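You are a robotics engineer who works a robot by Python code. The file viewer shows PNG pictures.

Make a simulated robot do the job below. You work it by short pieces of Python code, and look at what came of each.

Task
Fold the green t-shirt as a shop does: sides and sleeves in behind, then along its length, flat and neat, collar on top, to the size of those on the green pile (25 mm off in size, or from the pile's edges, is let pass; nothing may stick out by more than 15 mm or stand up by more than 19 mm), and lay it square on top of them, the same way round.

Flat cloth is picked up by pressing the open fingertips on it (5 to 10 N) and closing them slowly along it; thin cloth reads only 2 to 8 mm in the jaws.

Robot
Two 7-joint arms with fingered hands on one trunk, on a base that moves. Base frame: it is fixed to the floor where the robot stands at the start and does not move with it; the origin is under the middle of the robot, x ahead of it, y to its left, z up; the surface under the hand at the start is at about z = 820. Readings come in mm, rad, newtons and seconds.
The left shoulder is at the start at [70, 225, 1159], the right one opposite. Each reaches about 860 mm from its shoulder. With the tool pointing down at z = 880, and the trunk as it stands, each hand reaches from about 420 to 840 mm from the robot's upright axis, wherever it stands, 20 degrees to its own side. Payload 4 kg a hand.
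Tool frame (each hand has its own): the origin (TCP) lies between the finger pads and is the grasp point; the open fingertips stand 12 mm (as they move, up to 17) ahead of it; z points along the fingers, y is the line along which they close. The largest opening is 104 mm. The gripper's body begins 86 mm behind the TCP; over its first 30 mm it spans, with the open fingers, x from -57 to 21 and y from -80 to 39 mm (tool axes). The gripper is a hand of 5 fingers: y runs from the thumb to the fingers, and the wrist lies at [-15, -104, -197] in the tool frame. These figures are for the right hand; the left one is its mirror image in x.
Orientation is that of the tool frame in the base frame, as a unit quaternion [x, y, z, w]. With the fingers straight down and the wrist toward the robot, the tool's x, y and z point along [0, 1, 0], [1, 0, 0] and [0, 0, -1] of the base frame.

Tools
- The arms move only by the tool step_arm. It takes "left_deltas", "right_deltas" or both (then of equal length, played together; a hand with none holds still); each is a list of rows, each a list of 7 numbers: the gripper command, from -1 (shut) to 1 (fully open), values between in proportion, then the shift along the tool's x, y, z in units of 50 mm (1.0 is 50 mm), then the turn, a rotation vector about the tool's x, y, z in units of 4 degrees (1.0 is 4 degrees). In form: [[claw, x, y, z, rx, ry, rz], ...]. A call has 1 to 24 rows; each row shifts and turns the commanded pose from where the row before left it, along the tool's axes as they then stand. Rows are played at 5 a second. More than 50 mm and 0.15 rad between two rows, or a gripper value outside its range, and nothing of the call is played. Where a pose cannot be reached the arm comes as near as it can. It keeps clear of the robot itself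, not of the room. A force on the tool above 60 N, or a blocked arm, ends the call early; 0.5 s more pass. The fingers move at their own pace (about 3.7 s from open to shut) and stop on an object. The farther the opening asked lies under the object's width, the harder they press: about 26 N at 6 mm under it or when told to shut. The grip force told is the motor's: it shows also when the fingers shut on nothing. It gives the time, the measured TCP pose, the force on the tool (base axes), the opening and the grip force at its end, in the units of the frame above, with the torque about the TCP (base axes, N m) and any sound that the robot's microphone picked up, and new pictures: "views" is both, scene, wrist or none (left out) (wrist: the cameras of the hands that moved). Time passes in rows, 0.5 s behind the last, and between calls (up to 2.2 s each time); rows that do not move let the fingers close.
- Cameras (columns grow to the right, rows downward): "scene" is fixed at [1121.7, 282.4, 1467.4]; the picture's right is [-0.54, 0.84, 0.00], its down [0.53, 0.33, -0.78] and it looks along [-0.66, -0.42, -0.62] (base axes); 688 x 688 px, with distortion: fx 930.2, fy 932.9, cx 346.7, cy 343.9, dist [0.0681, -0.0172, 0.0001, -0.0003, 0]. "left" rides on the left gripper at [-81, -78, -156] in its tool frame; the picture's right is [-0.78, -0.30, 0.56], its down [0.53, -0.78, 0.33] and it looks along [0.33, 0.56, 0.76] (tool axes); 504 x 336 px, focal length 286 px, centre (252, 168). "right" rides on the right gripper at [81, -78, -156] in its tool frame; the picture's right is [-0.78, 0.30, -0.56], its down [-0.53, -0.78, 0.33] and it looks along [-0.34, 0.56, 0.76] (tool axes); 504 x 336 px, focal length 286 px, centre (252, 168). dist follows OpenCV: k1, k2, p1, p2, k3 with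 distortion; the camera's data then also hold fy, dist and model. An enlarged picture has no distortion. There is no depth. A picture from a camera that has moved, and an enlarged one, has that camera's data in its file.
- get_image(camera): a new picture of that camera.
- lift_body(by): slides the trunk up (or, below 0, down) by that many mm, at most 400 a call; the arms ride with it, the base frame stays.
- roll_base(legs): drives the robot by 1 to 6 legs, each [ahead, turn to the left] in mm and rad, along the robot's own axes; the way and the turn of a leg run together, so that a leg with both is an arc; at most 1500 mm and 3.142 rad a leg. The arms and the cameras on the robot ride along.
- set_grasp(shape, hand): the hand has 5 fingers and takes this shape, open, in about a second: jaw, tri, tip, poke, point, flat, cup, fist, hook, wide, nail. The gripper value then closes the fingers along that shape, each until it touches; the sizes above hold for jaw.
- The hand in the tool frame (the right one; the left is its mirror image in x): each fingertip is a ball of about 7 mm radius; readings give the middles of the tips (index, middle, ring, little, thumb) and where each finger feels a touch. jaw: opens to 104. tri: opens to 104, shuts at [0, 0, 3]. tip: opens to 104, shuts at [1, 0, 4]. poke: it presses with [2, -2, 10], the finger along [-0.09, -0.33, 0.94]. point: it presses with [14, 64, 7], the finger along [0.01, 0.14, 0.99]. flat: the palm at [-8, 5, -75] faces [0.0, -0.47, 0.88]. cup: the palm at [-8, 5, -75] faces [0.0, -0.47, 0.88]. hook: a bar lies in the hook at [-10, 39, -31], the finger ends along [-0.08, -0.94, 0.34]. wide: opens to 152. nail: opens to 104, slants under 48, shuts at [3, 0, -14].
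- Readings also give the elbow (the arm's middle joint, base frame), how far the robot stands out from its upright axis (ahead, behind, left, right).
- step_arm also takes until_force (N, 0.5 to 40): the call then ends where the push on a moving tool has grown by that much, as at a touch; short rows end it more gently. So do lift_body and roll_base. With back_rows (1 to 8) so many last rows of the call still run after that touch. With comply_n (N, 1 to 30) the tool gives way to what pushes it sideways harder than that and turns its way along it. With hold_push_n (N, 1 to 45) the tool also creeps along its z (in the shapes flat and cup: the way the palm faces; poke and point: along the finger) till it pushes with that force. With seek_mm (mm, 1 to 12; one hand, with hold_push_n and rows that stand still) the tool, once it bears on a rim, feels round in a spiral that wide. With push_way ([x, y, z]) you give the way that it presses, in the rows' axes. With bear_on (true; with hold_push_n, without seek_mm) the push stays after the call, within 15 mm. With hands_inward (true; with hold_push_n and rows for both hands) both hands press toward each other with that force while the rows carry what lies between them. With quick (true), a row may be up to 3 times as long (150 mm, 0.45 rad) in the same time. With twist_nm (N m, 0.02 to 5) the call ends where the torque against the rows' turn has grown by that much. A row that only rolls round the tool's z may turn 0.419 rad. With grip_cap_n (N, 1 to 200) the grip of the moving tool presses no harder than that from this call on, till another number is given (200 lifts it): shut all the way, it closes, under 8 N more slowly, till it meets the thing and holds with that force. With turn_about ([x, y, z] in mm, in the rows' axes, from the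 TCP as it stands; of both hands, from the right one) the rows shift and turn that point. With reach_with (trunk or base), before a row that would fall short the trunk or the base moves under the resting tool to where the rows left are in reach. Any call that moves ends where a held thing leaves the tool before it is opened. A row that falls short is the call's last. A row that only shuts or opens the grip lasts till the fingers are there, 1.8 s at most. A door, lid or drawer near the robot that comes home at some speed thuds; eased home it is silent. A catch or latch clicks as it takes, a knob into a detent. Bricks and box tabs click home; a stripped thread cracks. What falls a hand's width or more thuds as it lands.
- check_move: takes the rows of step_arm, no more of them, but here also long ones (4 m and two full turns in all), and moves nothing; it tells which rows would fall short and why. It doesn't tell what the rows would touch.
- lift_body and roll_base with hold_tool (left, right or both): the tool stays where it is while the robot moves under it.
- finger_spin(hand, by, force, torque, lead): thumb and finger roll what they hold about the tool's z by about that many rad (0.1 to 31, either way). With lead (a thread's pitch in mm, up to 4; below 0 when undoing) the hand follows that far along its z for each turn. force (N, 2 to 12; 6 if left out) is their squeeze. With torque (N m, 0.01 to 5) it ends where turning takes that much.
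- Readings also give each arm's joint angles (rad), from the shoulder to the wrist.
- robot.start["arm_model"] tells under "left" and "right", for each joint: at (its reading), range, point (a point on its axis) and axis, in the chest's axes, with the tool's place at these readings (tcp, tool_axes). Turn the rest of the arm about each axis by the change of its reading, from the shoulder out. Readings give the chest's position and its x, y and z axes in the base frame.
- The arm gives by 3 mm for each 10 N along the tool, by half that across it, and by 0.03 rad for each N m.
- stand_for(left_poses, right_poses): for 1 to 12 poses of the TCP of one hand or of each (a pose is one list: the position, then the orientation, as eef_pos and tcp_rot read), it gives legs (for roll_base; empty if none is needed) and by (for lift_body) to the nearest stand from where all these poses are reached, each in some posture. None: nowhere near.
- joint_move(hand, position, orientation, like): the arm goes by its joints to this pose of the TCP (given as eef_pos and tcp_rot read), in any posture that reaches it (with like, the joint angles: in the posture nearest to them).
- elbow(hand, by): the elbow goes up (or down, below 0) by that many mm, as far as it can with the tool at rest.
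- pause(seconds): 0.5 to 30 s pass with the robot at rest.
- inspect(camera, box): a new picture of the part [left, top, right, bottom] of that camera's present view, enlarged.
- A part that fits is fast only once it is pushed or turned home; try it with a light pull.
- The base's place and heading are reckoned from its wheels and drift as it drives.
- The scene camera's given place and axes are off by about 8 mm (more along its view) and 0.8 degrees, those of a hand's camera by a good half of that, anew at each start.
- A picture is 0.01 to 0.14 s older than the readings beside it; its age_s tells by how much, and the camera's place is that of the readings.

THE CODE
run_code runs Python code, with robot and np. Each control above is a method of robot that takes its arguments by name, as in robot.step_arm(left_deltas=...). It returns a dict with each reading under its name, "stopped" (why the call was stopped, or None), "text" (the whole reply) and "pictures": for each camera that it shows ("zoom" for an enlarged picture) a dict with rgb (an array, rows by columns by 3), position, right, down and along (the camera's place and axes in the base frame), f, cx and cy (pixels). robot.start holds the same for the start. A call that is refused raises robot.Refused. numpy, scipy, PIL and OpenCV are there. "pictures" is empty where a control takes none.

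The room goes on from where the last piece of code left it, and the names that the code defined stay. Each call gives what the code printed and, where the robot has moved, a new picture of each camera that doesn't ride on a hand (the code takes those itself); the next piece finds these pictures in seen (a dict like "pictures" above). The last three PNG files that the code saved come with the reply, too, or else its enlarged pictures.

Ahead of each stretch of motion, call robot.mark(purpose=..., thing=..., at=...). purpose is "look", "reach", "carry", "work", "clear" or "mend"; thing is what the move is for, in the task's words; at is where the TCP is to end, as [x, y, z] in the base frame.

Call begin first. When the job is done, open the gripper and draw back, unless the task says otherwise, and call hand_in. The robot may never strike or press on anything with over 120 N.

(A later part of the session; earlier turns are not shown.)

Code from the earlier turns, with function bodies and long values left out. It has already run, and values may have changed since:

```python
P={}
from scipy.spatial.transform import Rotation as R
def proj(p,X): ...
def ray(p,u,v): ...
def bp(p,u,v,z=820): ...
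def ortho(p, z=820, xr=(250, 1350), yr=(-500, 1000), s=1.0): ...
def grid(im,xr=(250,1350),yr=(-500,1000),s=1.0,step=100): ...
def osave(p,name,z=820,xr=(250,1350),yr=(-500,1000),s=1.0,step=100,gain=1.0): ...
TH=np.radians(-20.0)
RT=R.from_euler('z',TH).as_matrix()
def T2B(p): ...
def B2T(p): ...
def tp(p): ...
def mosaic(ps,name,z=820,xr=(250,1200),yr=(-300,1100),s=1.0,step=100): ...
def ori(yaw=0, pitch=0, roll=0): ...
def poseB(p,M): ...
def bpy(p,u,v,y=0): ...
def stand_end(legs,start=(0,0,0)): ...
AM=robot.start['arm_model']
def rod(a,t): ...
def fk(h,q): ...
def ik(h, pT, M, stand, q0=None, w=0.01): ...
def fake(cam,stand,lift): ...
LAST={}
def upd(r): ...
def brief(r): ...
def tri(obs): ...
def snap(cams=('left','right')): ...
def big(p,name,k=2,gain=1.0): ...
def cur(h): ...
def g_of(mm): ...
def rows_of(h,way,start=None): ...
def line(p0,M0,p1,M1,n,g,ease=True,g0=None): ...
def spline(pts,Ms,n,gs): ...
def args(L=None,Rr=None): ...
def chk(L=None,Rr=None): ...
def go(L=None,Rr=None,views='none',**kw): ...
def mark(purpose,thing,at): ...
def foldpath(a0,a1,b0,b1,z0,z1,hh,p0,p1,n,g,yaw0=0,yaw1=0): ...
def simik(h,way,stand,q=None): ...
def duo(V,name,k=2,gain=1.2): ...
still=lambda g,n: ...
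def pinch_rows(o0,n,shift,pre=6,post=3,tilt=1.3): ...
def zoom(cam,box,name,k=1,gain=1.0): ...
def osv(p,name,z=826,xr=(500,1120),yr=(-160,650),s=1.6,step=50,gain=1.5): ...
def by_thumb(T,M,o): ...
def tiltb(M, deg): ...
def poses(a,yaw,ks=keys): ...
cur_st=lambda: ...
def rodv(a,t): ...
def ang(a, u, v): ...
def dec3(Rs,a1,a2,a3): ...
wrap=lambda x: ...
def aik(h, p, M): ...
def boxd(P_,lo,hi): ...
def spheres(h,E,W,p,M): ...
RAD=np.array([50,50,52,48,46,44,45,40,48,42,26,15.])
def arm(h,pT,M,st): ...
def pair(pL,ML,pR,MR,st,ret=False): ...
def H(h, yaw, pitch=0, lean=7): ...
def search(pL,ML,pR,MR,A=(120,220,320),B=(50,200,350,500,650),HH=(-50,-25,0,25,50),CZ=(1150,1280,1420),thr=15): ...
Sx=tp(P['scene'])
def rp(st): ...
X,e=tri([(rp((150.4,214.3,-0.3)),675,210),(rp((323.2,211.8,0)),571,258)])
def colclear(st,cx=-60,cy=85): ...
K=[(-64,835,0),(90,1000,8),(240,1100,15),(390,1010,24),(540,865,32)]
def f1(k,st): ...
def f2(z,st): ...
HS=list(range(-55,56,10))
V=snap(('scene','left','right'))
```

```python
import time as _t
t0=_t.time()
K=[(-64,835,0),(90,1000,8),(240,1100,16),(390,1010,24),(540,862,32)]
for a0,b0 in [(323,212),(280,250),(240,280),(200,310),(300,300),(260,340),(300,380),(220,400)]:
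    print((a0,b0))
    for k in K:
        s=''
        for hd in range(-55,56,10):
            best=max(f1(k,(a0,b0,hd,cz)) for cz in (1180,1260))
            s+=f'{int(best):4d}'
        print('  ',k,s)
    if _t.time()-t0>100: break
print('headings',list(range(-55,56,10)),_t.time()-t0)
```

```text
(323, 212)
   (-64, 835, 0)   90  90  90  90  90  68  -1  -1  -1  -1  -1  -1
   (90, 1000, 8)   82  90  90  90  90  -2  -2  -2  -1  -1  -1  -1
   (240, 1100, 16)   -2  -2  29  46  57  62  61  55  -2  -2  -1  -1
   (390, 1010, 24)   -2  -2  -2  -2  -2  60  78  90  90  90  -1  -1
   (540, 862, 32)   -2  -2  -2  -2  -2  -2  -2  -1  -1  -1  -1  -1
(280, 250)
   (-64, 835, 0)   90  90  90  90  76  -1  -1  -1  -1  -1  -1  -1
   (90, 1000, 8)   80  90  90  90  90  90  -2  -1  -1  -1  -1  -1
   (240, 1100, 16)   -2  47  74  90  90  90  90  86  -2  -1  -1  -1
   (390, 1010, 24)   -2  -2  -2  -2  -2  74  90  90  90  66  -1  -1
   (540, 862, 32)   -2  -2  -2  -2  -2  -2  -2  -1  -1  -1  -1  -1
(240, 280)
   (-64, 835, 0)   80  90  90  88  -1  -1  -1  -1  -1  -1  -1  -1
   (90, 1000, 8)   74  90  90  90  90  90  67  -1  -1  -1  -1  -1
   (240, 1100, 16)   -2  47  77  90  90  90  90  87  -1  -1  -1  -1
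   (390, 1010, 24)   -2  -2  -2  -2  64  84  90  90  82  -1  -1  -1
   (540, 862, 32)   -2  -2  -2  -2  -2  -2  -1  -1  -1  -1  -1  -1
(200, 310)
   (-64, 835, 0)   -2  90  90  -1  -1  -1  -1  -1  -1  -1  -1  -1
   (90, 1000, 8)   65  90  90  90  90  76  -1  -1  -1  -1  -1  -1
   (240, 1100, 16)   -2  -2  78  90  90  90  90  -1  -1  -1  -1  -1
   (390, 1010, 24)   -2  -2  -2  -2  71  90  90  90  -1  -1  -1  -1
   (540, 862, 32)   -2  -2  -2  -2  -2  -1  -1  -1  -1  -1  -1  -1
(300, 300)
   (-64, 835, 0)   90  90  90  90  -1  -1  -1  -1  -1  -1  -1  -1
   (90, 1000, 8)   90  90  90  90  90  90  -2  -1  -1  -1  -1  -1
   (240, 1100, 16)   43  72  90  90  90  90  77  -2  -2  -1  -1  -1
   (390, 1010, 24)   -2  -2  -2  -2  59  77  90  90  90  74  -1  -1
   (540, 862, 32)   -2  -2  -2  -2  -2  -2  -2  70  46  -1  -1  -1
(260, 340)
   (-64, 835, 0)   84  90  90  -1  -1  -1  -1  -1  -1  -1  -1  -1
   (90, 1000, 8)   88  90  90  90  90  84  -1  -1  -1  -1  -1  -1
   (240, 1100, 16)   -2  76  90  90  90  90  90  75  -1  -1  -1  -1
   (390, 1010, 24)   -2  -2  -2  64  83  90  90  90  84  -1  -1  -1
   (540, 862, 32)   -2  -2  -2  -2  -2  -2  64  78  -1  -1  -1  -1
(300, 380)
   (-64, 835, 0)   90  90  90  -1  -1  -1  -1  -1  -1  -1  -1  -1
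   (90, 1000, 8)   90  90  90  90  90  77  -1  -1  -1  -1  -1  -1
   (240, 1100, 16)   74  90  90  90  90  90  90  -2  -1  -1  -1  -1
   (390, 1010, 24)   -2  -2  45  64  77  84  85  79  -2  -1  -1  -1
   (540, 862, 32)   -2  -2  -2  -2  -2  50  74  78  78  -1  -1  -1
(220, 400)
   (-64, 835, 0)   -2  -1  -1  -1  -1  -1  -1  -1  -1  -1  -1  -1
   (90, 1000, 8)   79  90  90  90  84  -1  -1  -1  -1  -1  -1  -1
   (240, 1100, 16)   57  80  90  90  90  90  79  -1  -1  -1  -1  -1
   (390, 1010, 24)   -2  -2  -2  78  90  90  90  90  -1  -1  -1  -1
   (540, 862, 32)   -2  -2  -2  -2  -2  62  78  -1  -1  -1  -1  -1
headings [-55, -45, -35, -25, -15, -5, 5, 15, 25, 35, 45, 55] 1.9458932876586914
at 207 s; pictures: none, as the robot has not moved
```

```python
def f1b(k,st): return pair([818,k[0],k[1]],H('left',-95,k[2]),[603,k[0],k[1]],H('right',-85,k[2]),st)
HD=list(range(-65,46,10))
print('headings',HD)
for a0,b0 in [(250,330),(290,380),(290,420),(260,400),(260,450)]:
    for cz in (1120,1200,1300):
        print((a0,b0,cz))
        for k in K:
            print('  ',f'{str(k):16s}',''.join(f'{int(f1(k,(a0,b0,hd,cz))):4d}' for hd in HD),' | ',''.join(f'{int(f1b(k,(a0,b0,hd,cz))):4d}' for hd in HD))
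        print('   collar          ',''.join(f'{int(f2(840,(a0,b0,hd,cz))):4d}' for hd in HD),' | ',''.join(f'{int(f2(1150,(a0,b0,hd,cz))):4d}' for hd in HD))
```

```text
2  -1  -1  -1  -1  -1
   (240, 1100, 16)    -2  68  88  90  90  90  90  90  -2  -1  -1  -1  |    -2  -2  -2  -2  35  50  61  61  -2  -1  -1  -1
   (390, 1010, 24)    -2  -2  -2  54  73  87  90  90  88  -2  -1  -1  |    -2  -2  -2  -2  -2  -2  -2  -2  54  26  -1  -1
   (540, 862, 32)     -2  -2  -2  -2  -2  -2  50  74  78  78  -1  -1  |    -2  -2  -2  -2  -2  -2  -2  -2  -2  -1  -1  -1
   collar             -2  -2  -2  -2  -2  -2  -2  -2  -2  12  -1  -1  |    -2  -2  -2  -2  -2  -2  -2  -2  -2  -8  -1  -1
(290, 380, 1300)
   (-64, 835, 0)      -2  -2  90  -1  -1  -1  -1  -1  -1  -1  -1  -1  |    54  54  -1  -1  -1  -1  -1  -1  -1  -1  -1  -1
   (90, 1000, 8)      74  90  90  90  90  90  69  -1  -1  -1  -1  -1  |    58  58  58  58  58  58  -1  -1  -1  -1  -1  -1
   (240, 1100, 16)    -2  72  90  90  90  90  90  -2  -2  -1  -1  -1  |    -2  -2  -2  -2  46  60  61  61  -2  -1  -1  -1
   (390, 1010, 24)    -2  -2  -2  54  73  87  90  90  88  -2  -1  -1  |    -2  -2  -2  -2  -2  -2  -2  -2  64  -1  -1  -1
   (540, 862, 32)     -2  -2  -2  -2  -2  -2  37  65  -1  -1  -1  -1  |    -2  -2  -2  -2  -2  -2  -2  -1  -1  -1  -1  -1
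   collar             -2  -2  -2  -2  -2  -2  -2  -2  -2  -1  -1  -1  |    -2  -2  -2  -2  -2  -2  -2  -2  -2  -5  -1  -1
(290, 420, 1120)
   (-64, 835, 0)      -2  90  90  -1  -1  -1  -1  -1  -1  -1  -1  -1  |    54  54  54  -1  -1  -1  -1  -1  -1  -1  -1  -1
   (90, 1000, 8)      76  90  90  90  90  89  -1  -1  -1  -1  -1  -1  |    58  58  58  58  58  58  -1  -1  -1  -1  -1  -1
   (240, 1100, 16)    44  70  90  90  90  90  90  84  -1  -1  -1  -1  |    -2  -2  17  34  43  50  61  61  -1  -1  -1  -1
   (390, 1010, 24)    -2  -2  -2  69  86  90  90  90  78  -2  -1  -1  |    -2  -2  -2  -2  -2  -2  -2  30  45  33  -1  -1
   (540, 862, 32)     -2  -2  -2  -2  -2  -2  70  78  78  78  -1  -1  |    -2  -2  -2  -2  -2  -2  -2  -2  -2  -1  -1  -1
   collar             -2  -2  -2  -2  -2  -2  -2  -2  50  24  -1  -1  |    -2  -2  -2  -2  -2  -2  -2  -2  -2  -1  -1  -1
(290, 420, 1200)
   (-64, 835, 0)      -2  -2  90  -1  -1  -1  -1  -1  -1  -1  -1  -1  |    54  54  -1  -1  -1  -1  -1  -1  -1  -1  -1  -1
   (90, 1000, 8)      79  90  90  90  90  90  -1  -1  -1  -1  -1  -1  |    58  58  58  58  58  -2  -1  -1  -1  -1  -1  -1
   (240, 1100, 16)    56  77  90  90  90  90  90  89  -2  -1  -1  -1  |    -2  -2  -2  41  48  61  61  61  -1  -1  -1  -1
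   (390, 1010, 24)    -2  -2  -2  72  90  90  90  90  -2  -2  -1  -1  |    -2  -2  -2  -2  -2  -2  -2  49  64  34  -1  -1
   (540, 862, 32)     -2  -2  -2  -2  -2  -2  67  78  78  78  -1  -1  |    -2  -2  -2  -2  -2  -2  -2  -2  -2  -1  -1  -1
   collar             -2  -2  -2  -2  -2  -2  -2  -2  59  31  -1  -1  |    -2  -2  -2  -2  -2  -2  -2  -2  32   4  -1  -1
(290, 420, 1300)
   (-64, 835, 0)      -2  -2  -1  -1  -1  -1  -1  -1  -1  -1  -1  -1  |    54  -1  -1  -1  -1  -1  -1  -1  -1  -1  -1  -1
   (90, 1000, 8)      76  90  90  90  90  85  -1  -1  -1  -1  -1  -1  |    58  58  58  58  58  58  -1  -1  -1  -1  -1  -1
   (240, 1100, 16)    60  80  90  90  90  90  90  -2  -2  -1  -1  -1  |    -2  -2  -2  52  59  61  61  -2  -1  -1  -1  -1
   (390, 1010, 24)    -2  -2  -2  70  89  90  90  90  78  -2  -1  -1  |    -2  -2  -2  -2  -2  -2  -2  59  64  -1  -1  -1
   (540, 862, 32)     -2  -2  -2  -2  -2  -2  58  77  78  -1  -1  -1  |    -2  -2  -2  -2  -2  -2  -2  -2  -1  -1  -1  -1
   collar             -2  -2  -2  -2  -2  -2  -2  -2  52  -1  -1  -1  |    -2  -2  -2  -2  -2  -2  -2  -2  36  10  -1  -1
(260, 400, 1120)
   (-64, 835, 0)      -2  -2  90  -1  -1  -1  -1  -1  -1  -1  -1  -1  |    54  54  54  -1  -1  -1  -1  -1  -1  -1  -1  -1
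   (90, 1000, 8)      64  90  90  90  90  90  -1  -1  -1  -1  -1  -1  |    58  58  58  58  58  58  -1  -1  -1  -1  -1  -1
   (240, 1100, 16)    -2  58  80  90  90  90  90  83  -1  -1  -1  -1  |    -2  -2  -2  20  37  46  61  61  -1  -1  -1  -1
   (390, 1010, 24)    -2  -2  -2  60  79  90  90  90  90  73  -1  -1  |    -2  -2  -2  -2  -2  -2  -2  24  35  -1  -1  -1
   (540, 862, 32)     -2  -2  -2  -2  -2  -2  65  78  78  78  -1  -1  |    -2  -2  -2  -2  -2  -2  -2  -2  -2  -1  -1  -1
   collar             -2  -2  -2  -2  -2  -2  -2  -2  29  -1  -1  -1  |    -2  -2  -2  -2  -2  -2  -2  -2  -1  -1  -1  -1
(260, 400, 1200)
   (-64, 835, 0)      -2  -2  90  -1  -1  -1  -1  -1  -1  -1  -1  -1  |    54  54  -1  -1  -1  -1  -1  -1  -1  -1  -1  -1
   (90, 1000, 8)      67  90  90  90  90  90  -1  -1  -1  -1  -1  -1  |    58  58  58  58  58  58  -1  -1  -1  -1  -1  -1
   (240, 1100, 16)    -2  65  87  90  90  90  90  89  -1  -1  -1  -1  |    -2  -2  -2  36  45  61  61  61  -1  -1  -1  -1
   (390, 1010, 24)    -2  -2  -2  63  82  90  90  90  90  -2  -1  -1  |    -2  -2  -2  -2  -2  -2  -2  -2  41  -1  -1  -1
   (540, 862, 32)     -2  -2  -2  -2  -2  -2  61  78  78  -1  -1  -1  |    -2  -2  -2  -2  -2  -2  -2  -2  -1  -1  -1  -1
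   collar             -2  -2  -2  -2  -2  -2  -2  -2  32  -1  -1  -1  |    -2  -2  -2  -2  -2  -2  -2  -2  15  -1  -1  -1
(260, 400, 1300)
   (-64, 835, 0)      -2  -2  -1  -1  -1  -1  -1  -1  -1  -1  -1  -1  |    54  -1  -1  -1  -1  -1  -1  -1  -1  -1  -1  -1
   (90, 1000, 8)      64  90  90  90  90  87  -1  -1  -1  -1  -1  -1  |    57  58  58  58  58  58  -1  -1  -1  -1  -1  -1
   (240, 1100, 16)    -2  69  90  90  90  90  90  90  -1  -1  -1  -1  |    -2  -2  -2  -2  56  61  61  61  -1  -1  -1  -1
   (390, 1010, 24)    -2  -2  -2  62  81  90  90  90  90  -2  -1  -1  |    -2  -2  -2  -2  -2  -2  -2  -2  55  -1  -1  -1
   (540, 862, 32)     -2  -2  -2  -2  -2  -2  51  73  -1  -1  -1  -1  |    -2  -2  -2  -2  -2  -2  -2  -1  -1  -1  -1  -1
   collar             -2  -2  -2  -2  -2  -2  -2  -2  -1  -1  -1  -1  |    -2  -2  -2  -2  -2  -2  -2  -2  12  -1  -1  -1
(260, 450, 1120)
   (-64, 835, 0)      -2  -2  -1  -1  -1  -1  -1  -1  -1  -1  -1  -1  |    54  54  -1  -1  -1  -1  -1  -1  -1  -1  -1  -1
   (90, 1000, 8)      63  90  90  90  90  70  -1  -1  -1  -1  -1  -1  |    58  58  58  58  58  -1  -1  -1  -1  -1  -1  -1
   (240, 1100, 16)    -2  67  89  90  90  90  90  66  -1  -1  -1  -1  |    -2  -2  27  45  54  61  61  -1  -1  -1  -1  -1
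   (390, 1010, 24)    -2  -2  55  75  90  90  90  90  90  -2  -1  -1  |    -2  -2  -2  -2  -2  -2  -2  44  53  -1  -1  -1
   (540, 862, 32)     -2  -2  -2  -2  -2  61  78  78  78  78  -1  -1  |    -2  -2  -2  -2  -2  -2  -2  -2  -2  -1  -1  -1
   collar             -2  -2  -2  -2  -2  -2  -2  59  41  -1  -1  -1  |    -2  -2  -2  -2  -2  -2  -2  -2  -1  -1  -1  -1
(260, 450, 1200)
   (-64, 835, 0)      -2  -2  -1  -1  -1  -1  -1  -1  -1  -1  -1  -1  |    54  -1  -1  -1  -1  -1  -1  -1  -1  -1  -1  -1
   (90, 1000, 8)      66  90  90  90  90  72  -1  -1  -1  -1  -1  -1  |    58  58  58  58  58  -1  -1  -1  -1  -1  -1  -1
   (240, 1100, 16)    -2  74  90  90  90  90  90  73  -1  -1  -1  -1  |    -2  -2  36  53  61  61  61  -1  -1  -1  -1  -1
   (390, 1010, 24)    -2  -2  59  78  90  90  90  90  90  -2  -1  -1  |    -2  -2  -2  -2  -2  -2  -2  54  56  -1  -1  -1
   (540, 862, 32)     -2  -2  -2  -2  -2  58  77  78  78  -1  -1  -1  |    -2  -2  -2  -2  -2  -2  -2  -2  -1  -1  -1  -1
   collar             -2  -2  -2  -2  -2  -2  -2  57  53  -1  -1  -1  |    -2  -2  -2  -2  -2  -2  -2  26  27  -1  -1  -1
(260, 450, 1300)
   (-64, 835, 0)      -2  -1  -1  -1  -1  -1  -1  -1  -1  -1  -1  -1  |    -1  -1  -1  -1  -1  -1  -1  -1  -1  -1  -1  -1
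   (90, 1000, 8)      63  90  90  90  90  63  -1  -1  -1  -1  -1  -1  |    58  58  58  58  58  -1  -1  -1  -1  -1  -1  -1
   (240, 1100, 16)    -2  78  90  90  90  90  90  74  -1  -1  -1  -1  |    -2  -2  -2  56  61  61  61  -1  -1  -1  -1  -1
   (390, 1010, 24)    -2  -2  57  77  90  90  90  90  84  -1  -1  -1  |    -2  -2  -2  -2  -2  -2  -2  64  48  -1  -1  -1
   (540, 862, 32)     -2  -2  -2  -2  -2  46  68  78  -1  -1  -1  -1  |    -2  -2  -2  -2  -2  -2  -2  -1  -1  -1  -1  -1
   collar             -2  -2  -2  -2  -2  -2  -2  44  -1  -1  -1  -1  |    -2  -2  -2  -2  -2  -2  -2  49  27  -1  -1  -1
at 207 s; pictures: none, as the robot has not moved
```

```python
legs=[[-215,0],[50,0.87],[220,0]]
x,y,h=LAST['robot x, y, heading']
print(stand_end(legs,(x,y,h)))
mark('reach','hem of the green t-shirt',(818,-64,835))
r=upd(robot.roll_base(legs=legs)); brief(r)
def standnow():
    x,y,h=LAST['robot x, y, heading']; q=B2T([x,y,0]); return (round(float(q[0]),1),round(float(q[1]),1),round(float(np.degrees(h-TH)),1),LAST['chest position'][2])
print(standnow())
VC=snap(); duo(VC,'d.png',1.8,1.2)
```

```text
(295, 401, np.float64(49.9))
t=212.2 stop=None
 left: [316.7 795.5 918.9] F=[-1.8 -1.7  0.9] open=30.3 grip=0.1 q=[0.283, 1.241, -1.506, 2.51, -0.726, -1.33, 1.759]
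 right: [771.8 553.2 924.3] F=[1.2 1.7 0. ] open=30.0 grip=0.0 q=[0.318, 1.321, -1.101, 2.334, -0.239, -0.979, 1.592]
(288.3, 396.8, 50.8, 1284.0)
at 212 s; pictures: scene, d.png
```

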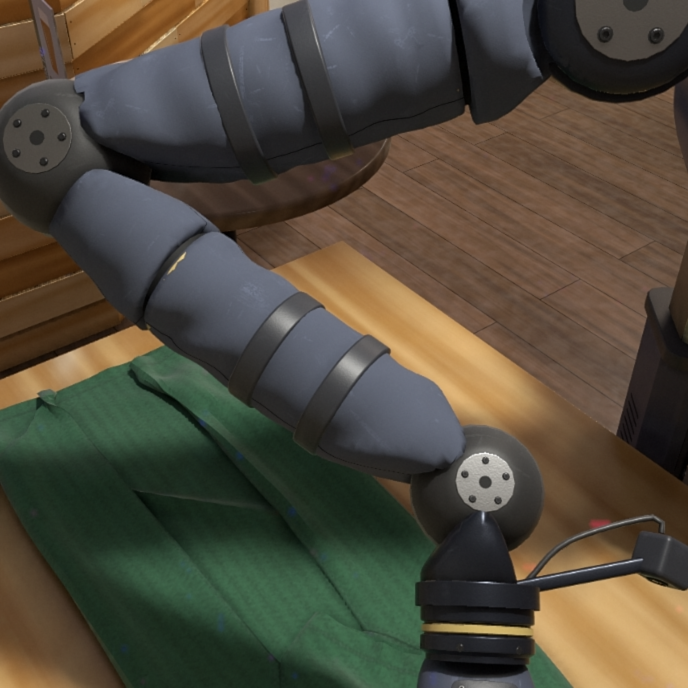

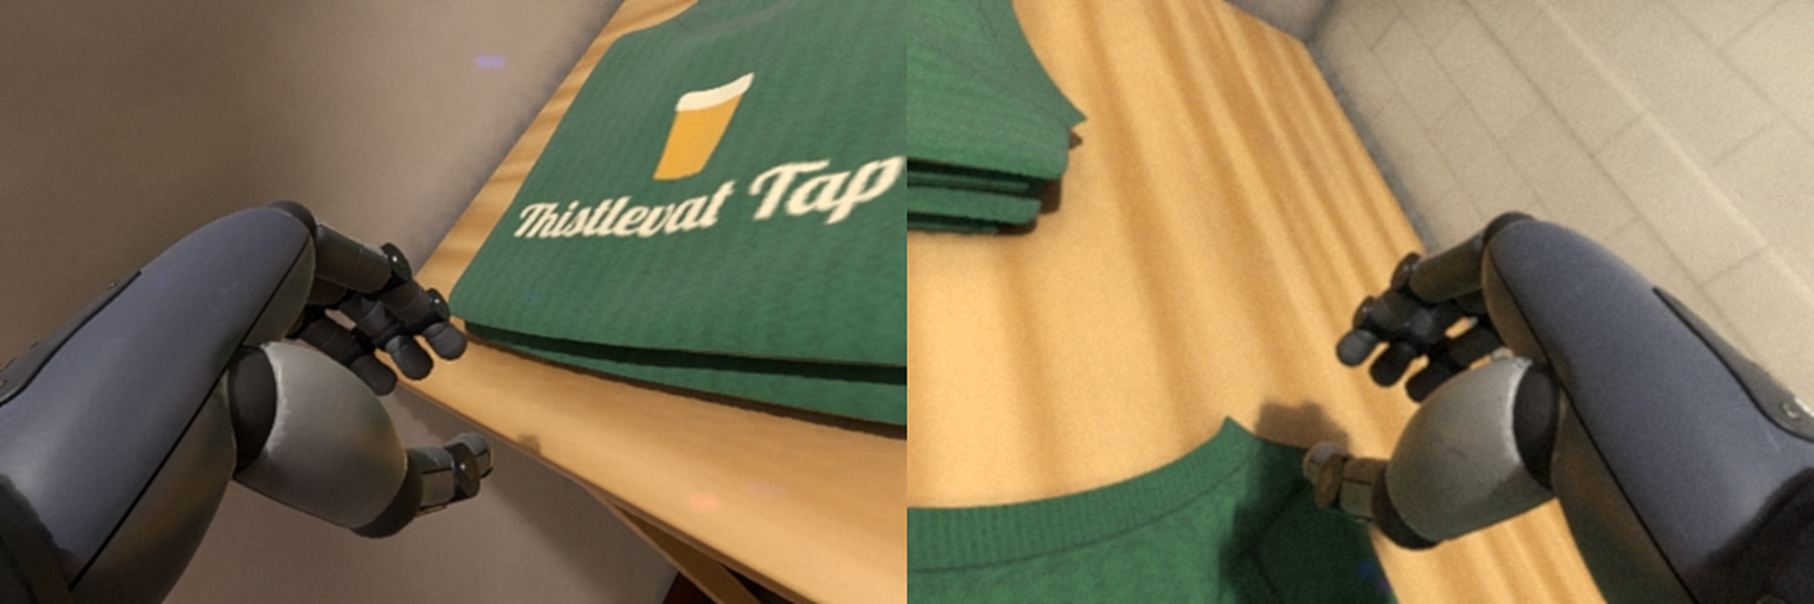

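```python
osv(VC['right'],'o1.png',823,(600,900),(480,820),3.0,20,1.3)
osv(VC['left'],'o2.png',855,(320,780),(680,1060),2.2,20,1.3)
osv(VC['right'],'o3.png',855,(600,900),(640,980),3.0,20,1.3)
```

```text
at 212 s; pictures: o1.png, o2.png, o3.png
```

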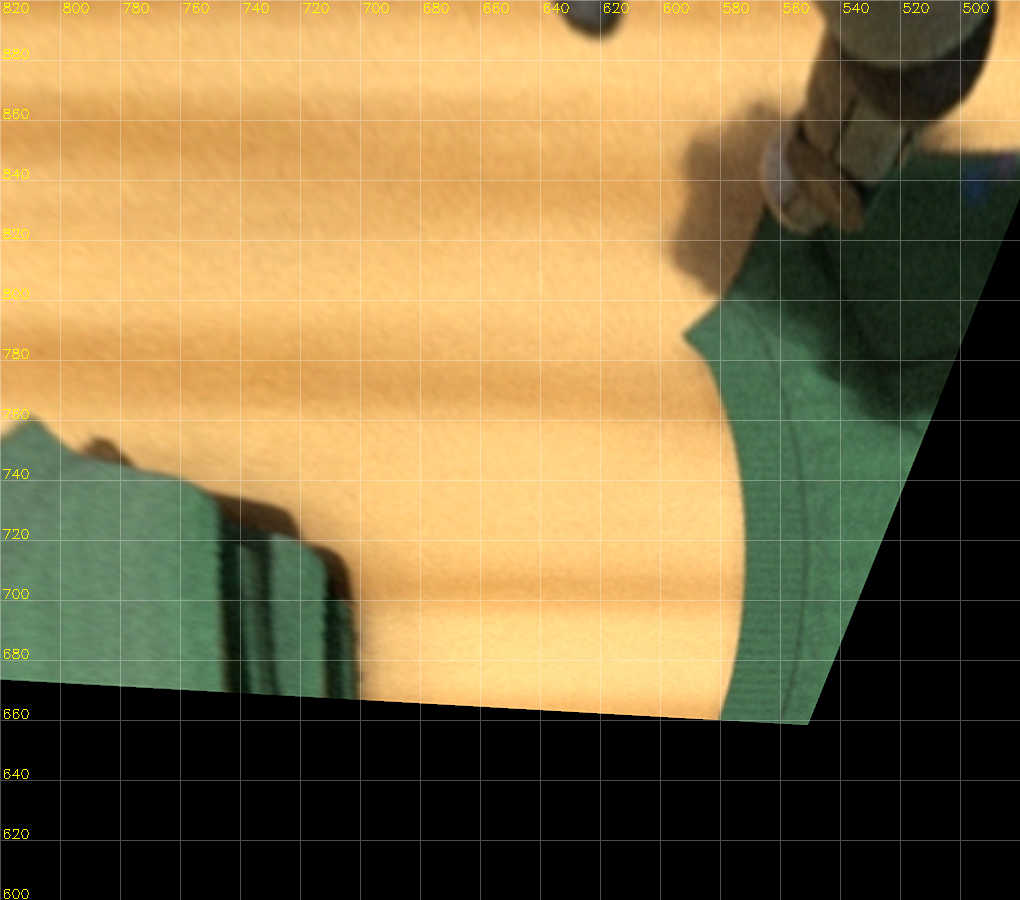

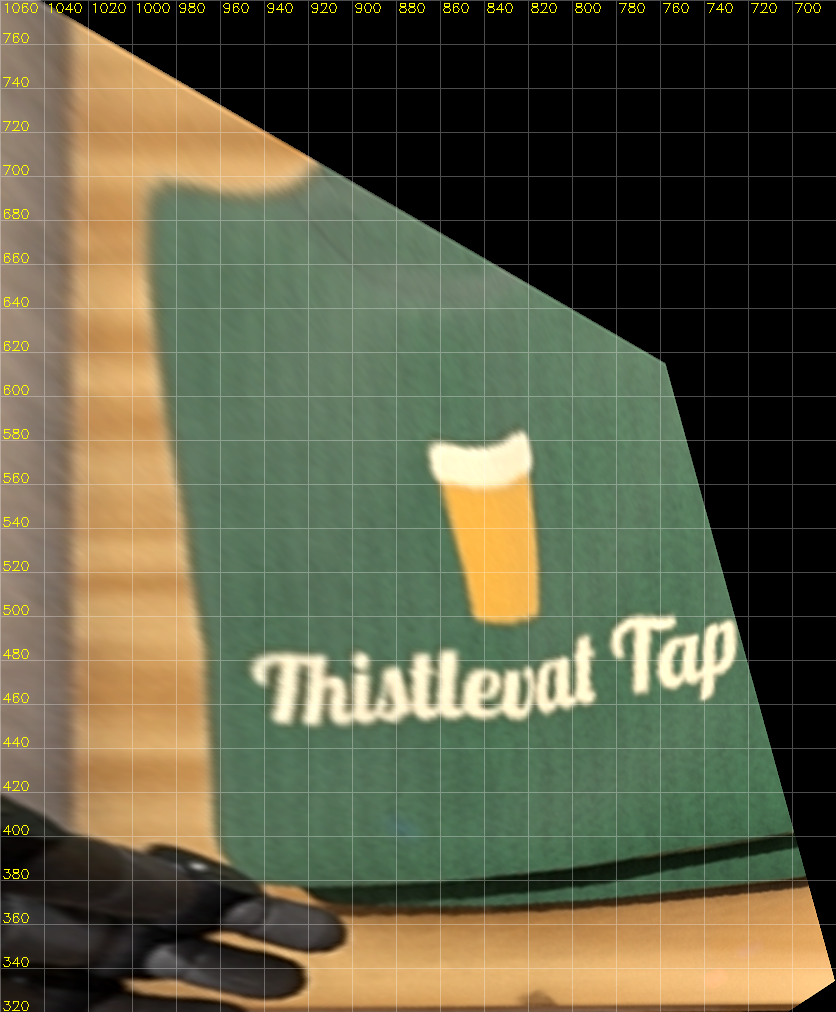

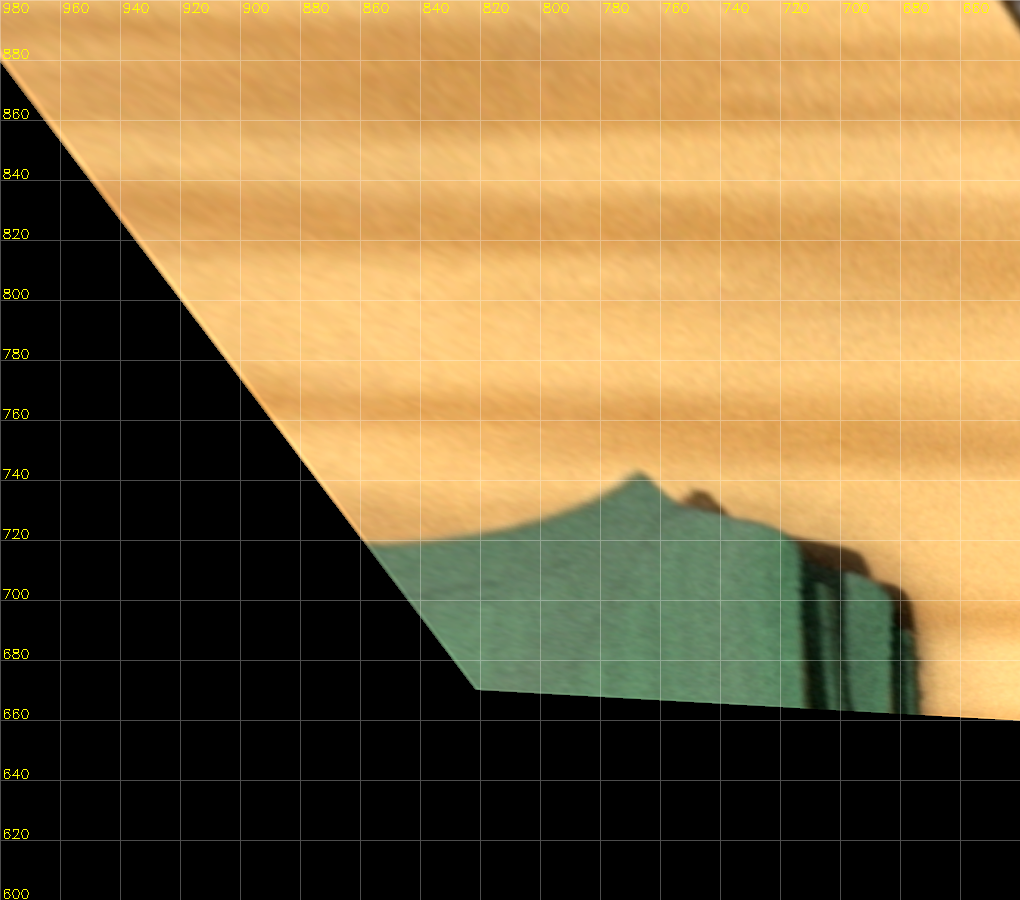

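```python
st=standnow()
for hd in (-40,-43,-46,-49):
    print(hd,[int(f1((-64,z,0),(st[0],st[1],hd,cz))) for cz in (1140,1180,1220) for z in (835,900)])
r=upd(robot.roll_base(legs=[[0,float(np.radians(-44-st[2]))]])); brief(r); print(standnow())
VD=snap(); duo(VD,'d.png',1.8,1.2)
```

```text
-40 [90, 90, 90, 90, 90, 90]
-43 [90, 90, 90, 90, 90, 90]
-46 [90, 90, 90, 90, 90, 90]
-49 [90, 90, 90, 90, 90, 90]
t=216.6 stop=None
 left: [672.4 321.9 919.1] F=[-0.3  0.8  0.6] open=30.3 grip=0.1 q=[0.281, 1.239, -1.504, 2.508, -0.724, -1.33, 1.759]
 right: [373.4 -97.7 925.1] F=[-0.4 -2.5 -0.8] open=30.0 grip=0.0 q=[0.318, 1.321, -1.101, 2.334, -0.239, -0.979, 1.59]
(287.3, 400.2, -46.6, 1284.0)
at 217 s; pictures: scene, d.png
```

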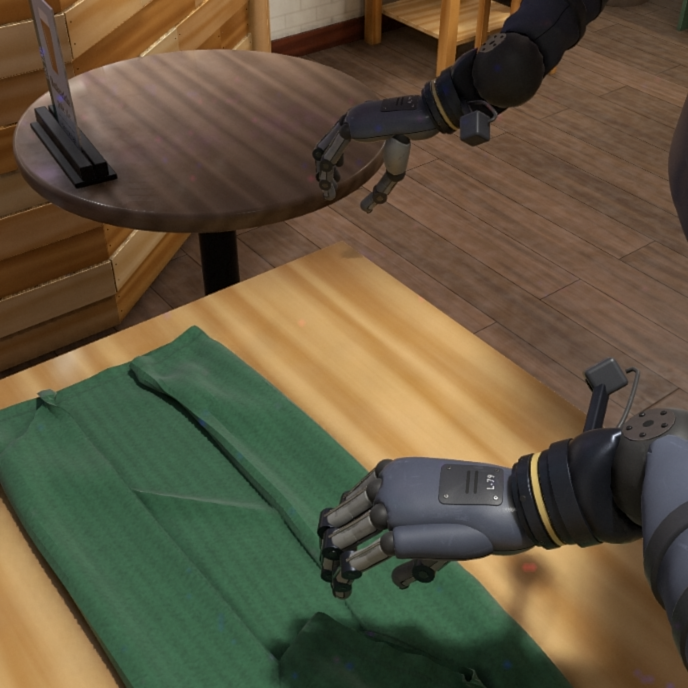

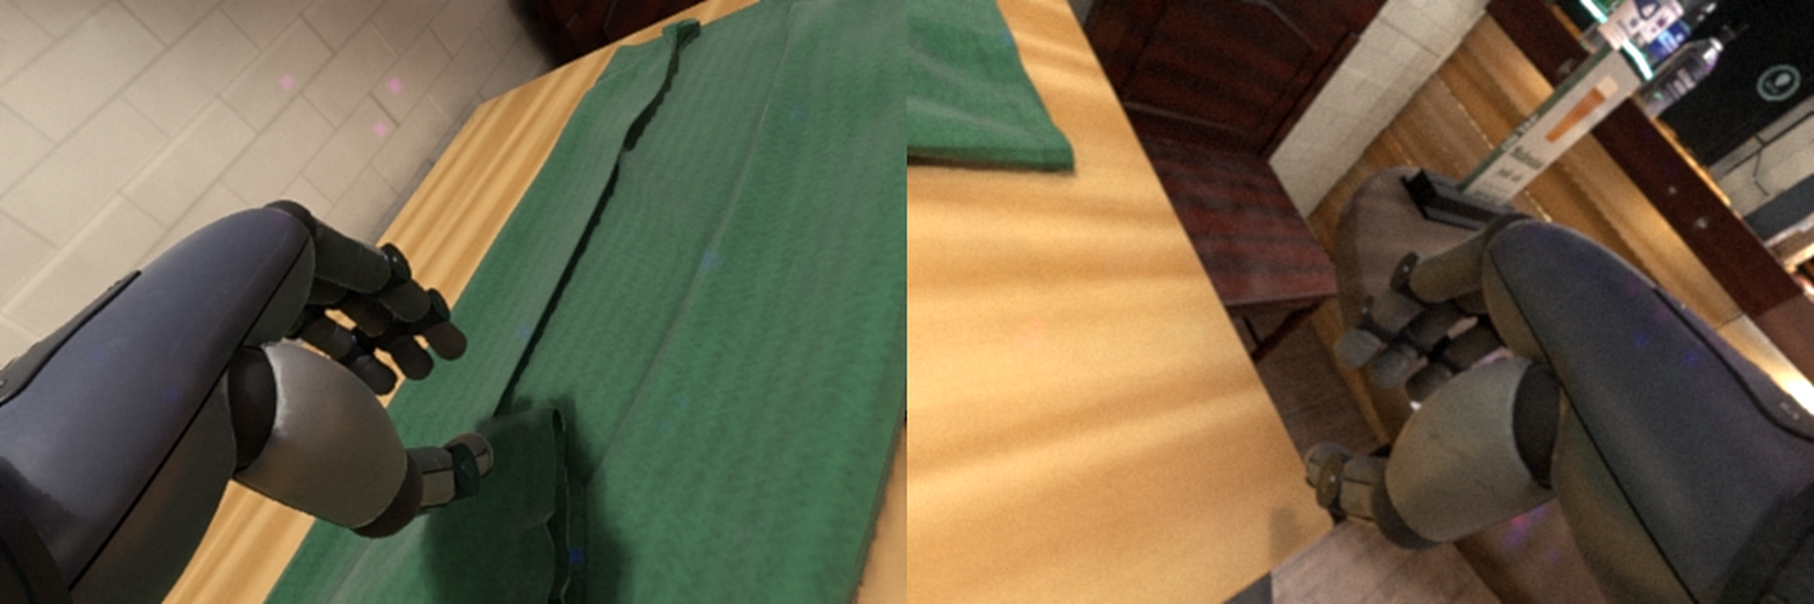

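```python
ML=H('left',-90,-3.7,0); MR=H('right',90,6.6,0)
DZ=114
pL=np.array([818,-82,835+DZ+45]); pR=np.array([608,-82,835+DZ+45])
p0,M0=cur('left'); p1,M1=cur('right')
L=line(p0,M0,pL,ML,22,g_of(37),g0=g_of(30))
Rr=line(p1,M1,pR,MR,22,g_of(37),g0=g_of(30))
chk(L,Rr)
print(np.abs(np.array(rows_of('right',Rr))[:,4:]).max(0), np.linalg.norm(np.array(rows_of('right',Rr))[:,4:],axis=1).max()*4)
st=standnow()
print(simik('right',Rr,st)[::3]); print(simik('left',L,st)[::3])
print(pair(pL,ML,pR,MR,st,True))
print(AM['right']['range'],AM['left']['range'])
```

```text
every row is in reach
left fingertips at the last pose, as now bent (base frame): [[727.0, -375.0, 989.0], [743.0, -381.0, 989.0], [758.0, -388.0, 993.0], [772.0, -395.0, 1006.0], [748.0, -336.0, 993.0]]
right fingertips at the last pose, as now bent (base frame): [[545.0, -262.0, 992.0], [561.0, -268.0, 992.0], [576.0, -274.0, 996.0], [592.0, -279.0, 1008.0], [536.0, -306.0, 988.0]]
[0.08 0.43 1.89] 7.76990962266437
[(2.33, -0.92, 0.0), (2.27, -0.65, 0.0), (2.14, -0.38, 0.0), (1.93, -0.44, 0.0), (1.66, -0.85, 0.0), (1.35, -1.23, 0.0), (1.01, -1.54, 0.0), (0.71, -1.74, 0.0)]
[(2.46, -1.55, 10.0), (2.46, -1.41, 3.0), (2.36, -1.16, 0.0), (2.16, -0.87, 0.0), (1.89, -0.53, 0.0), (1.55, -0.24, 0.0), (1.18, -0.45, 0.0), (0.82, -0.68, 0.0)]
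(np.float64(89.22278395842685), array([ 1.22,  0.18, -1.02,  0.82, -2.  ,  1.1 ,  2.87]), array([ 1.24,  0.22, -1.1 ,  0.71, -1.35,  1.84,  1.27]), array([ 742.82,  306.29, 1181.15]), array([ 345.03,  -69.9 , 1188.18]))
[[-1.15192, 2.96706], [-0.40143, 2.56563], [-2.56563, 2.56563], [0.03491, 2.51327], [-2.86234, 2.86234], [-2.00713, 2.00713], [-3.00197, 3.00197]] [[-1.15192, 2.96706], [-0.40143, 2.56563], [-2.56563, 2.56563], [0.03491, 2.51327], [-2.86234, 2.86234], [-2.00713, 2.00713], [-3.00197, 3.00197]]
at 217 s; pictures: scene
```

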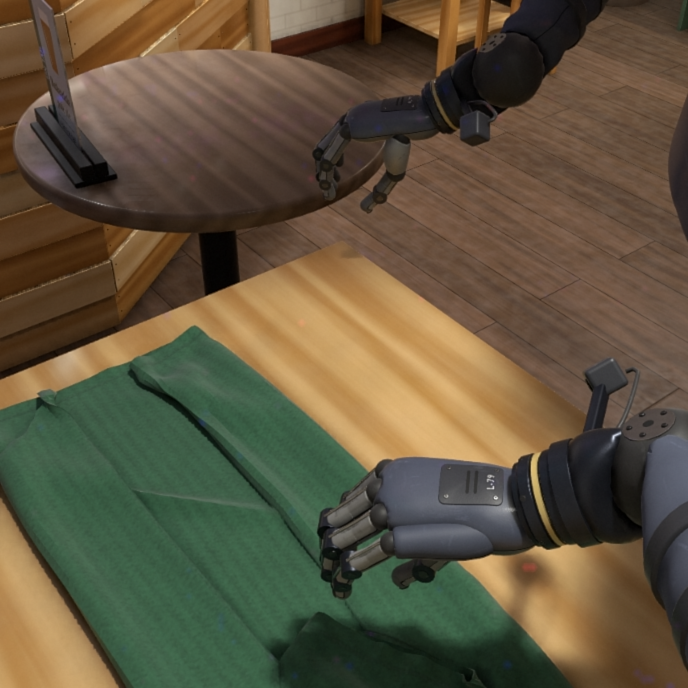

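```python
mark('reach','hem of the green t-shirt',(818,-82,880))
r=go(L,Rr)
print([k for k in r if 'reach' in k or 'stopped in' in k])
pl,_=cur('left'); pr,_=cur('right')
if r['stopped'] is None and min(pl[2],pr[2])>985:
    r=upd(robot.lift_body(by=-DZ)); brief(r)
print(standnow())
VE=snap(); duo(VE,'d.png',1.8,1.2)
osv(VE['left'],'o1.png',824,(540,900),(-170,60),3.0,20,1.3)
osv(VE['right'],'o2.png',824,(540,900),(-170,60),3.0,20,1.3)
```

```text
t=221.6 stop=None
 left: [818.  -82.5 994.9] F=[-0.1  1.7 -1.2] open=37.3 grip=0.1 q=[1.328, 0.216, -1.309, 0.81, 1.377, -0.984, -0.227]
 right: [608.  -82.1 993. ] F=[-0.6 -0.9  1.5] open=36.5 grip=0.1 q=[1.375, 0.25, -1.506, 0.688, 2.143, -1.723, -1.936]
[]
t=223.7 stop=None
 left: [817.5 -82.1 881.7] F=[ 0.5  1.  -1.8] open=37.4 grip=0.1 q=[1.332, 0.216, -1.328, 0.805, 1.4, -0.976, -0.237]
 right: [607.8 -82.1 880.1] F=[ 0.8 -0.2  0.1] open=36.5 grip=0.1 q=[1.379, 0.25, -1.525, 0.686, 2.157, -1.716, -1.941]
(287.3, 400.2, -46.6, 1171.7)
at 224 s; pictures: scene, d.png, o1.png, o2.png
```

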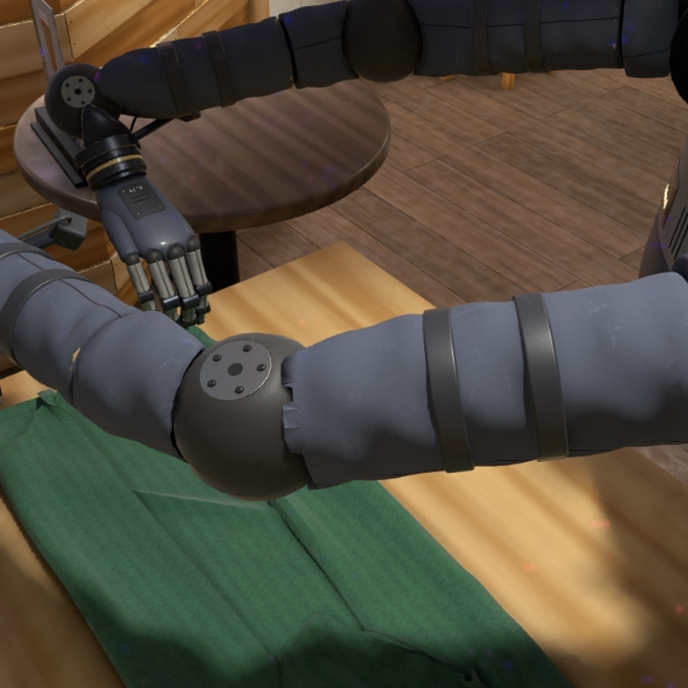

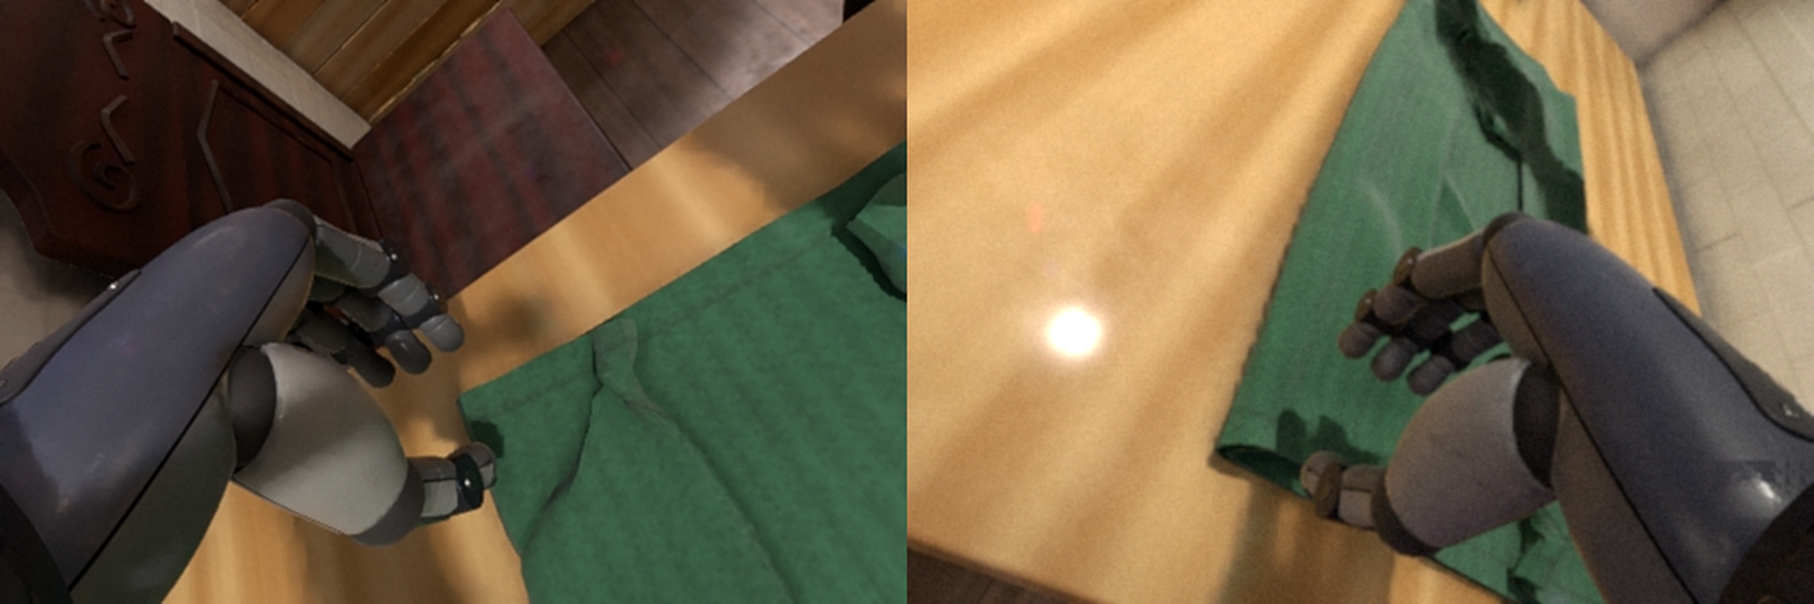

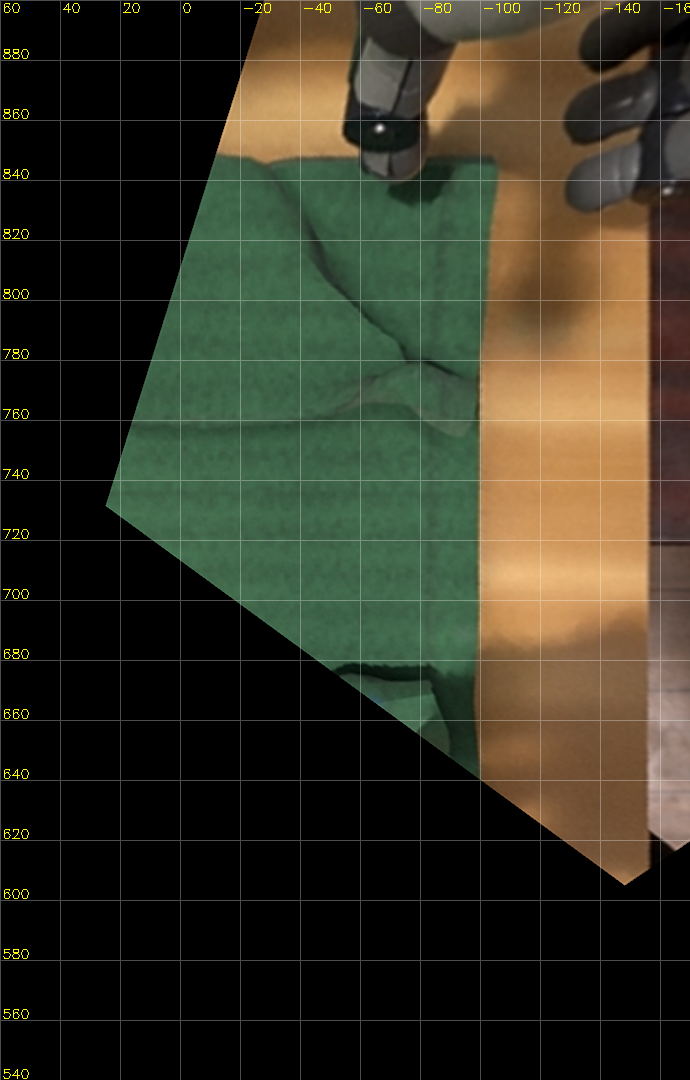

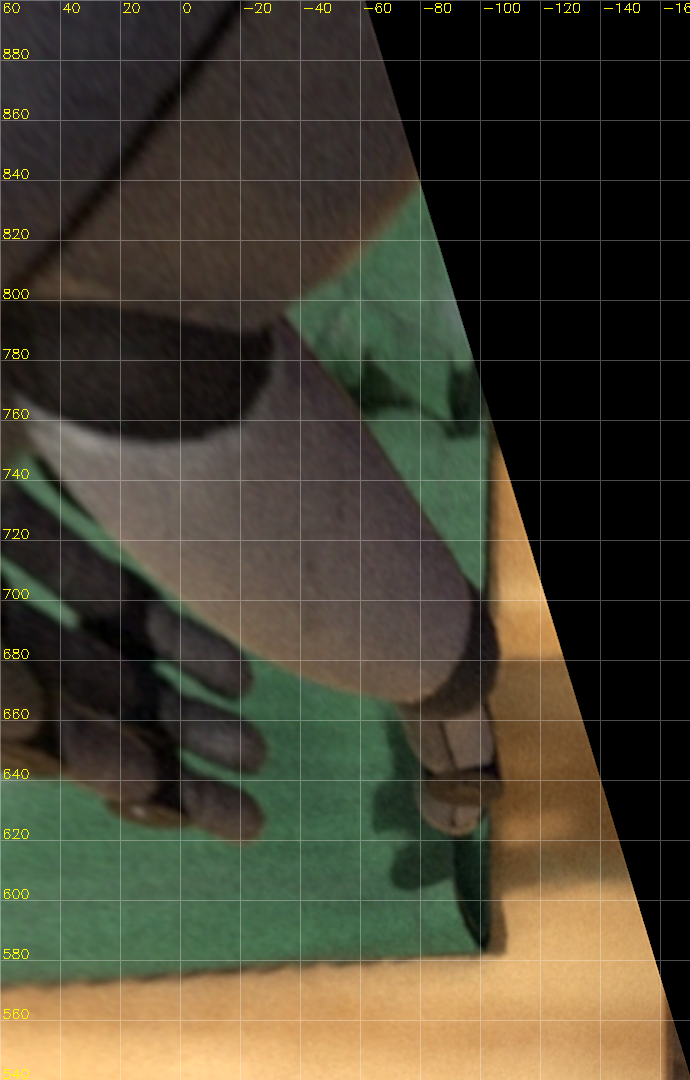

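```python
pL=np.array([818,-87.5,836.5]); pR=np.array([608,-87.5,836.5])
p0,M0=cur('left'); p1,M1=cur('right')
L=line(p0,M0,pL,ML,5,g_of(37)); Rr=line(p1,M1,pR,MR,5,g_of(37))
mark('reach','hem of the green t-shirt',(818,-87.5,834))
r=go(L,Rr)
mark('work','hem of the green t-shirt',(818,-67,834))
r=upd(robot.step_arm(left_deltas=pinch_rows(37,10,-21,pre=6,post=4,tilt=0),right_deltas=pinch_rows(37,10,12.5,pre=6,post=4,tilt=0),hold_push_n=6.5,grip_cap_n=12,views='none')); brief(r)
print(r.get('left_fingertips'),r.get('right_fingertips'),r.get('left_touch'),r.get('right_touch'))
VF=snap(); duo(VF,'d.png',1.8,1.2)
zoom('left',[170,130,350,300],'z1.png',2,1.6); zoom('right',[160,130,340,300],'z2.png',2,1.4)
```

```text
t=225.0 stop=None
 left: [819.  -87.7 835. ] F=[1.4 2.5 1.3] open=37.4 grip=0.1 q=[1.269, 0.15, -1.312, 0.672, 1.395, -0.906, -0.319]
 right: [608.6 -87.5 835.8] F=[ 1.1 -0.6  1. ] open=36.5 grip=0.1 q=[1.314, 0.173, -1.522, 0.513, 2.114, -1.717, -2.058]
t=229.5 stop=None
 left: [817.  -68.  832.5] F=[ 0.1 -1.4  6.7] open=10.8 grip=12.3 q=[1.239, 0.246, -1.318, 0.834, 1.356, -0.899, -0.241]
 right: [608.9 -74.4 832.9] F=[ 0.2 -2.1  6.3] open=11.2 grip=12.3 q=[1.299, 0.206, -1.508, 0.609, 2.108, -1.677, -2.012]
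[[-6.0, 9.9, 3.2], [11.1, 12.0, 3.2], [27.7, 6.7, 0.9], [42.4, 10.0, -11.9], [-0.5, -5.3, 0.5]] [[6.2, 9.9, 3.4], [-11.4, 10.1, 3.0], [-26.7, 8.4, -0.1], [-44.0, 9.3, -12.0], [1.0, -6.5, 0.4]] [[-10.0, 10.9, 11.6], None, None, None, None] None
at 230 s; pictures: scene, d.png, z1.png, z2.png
```

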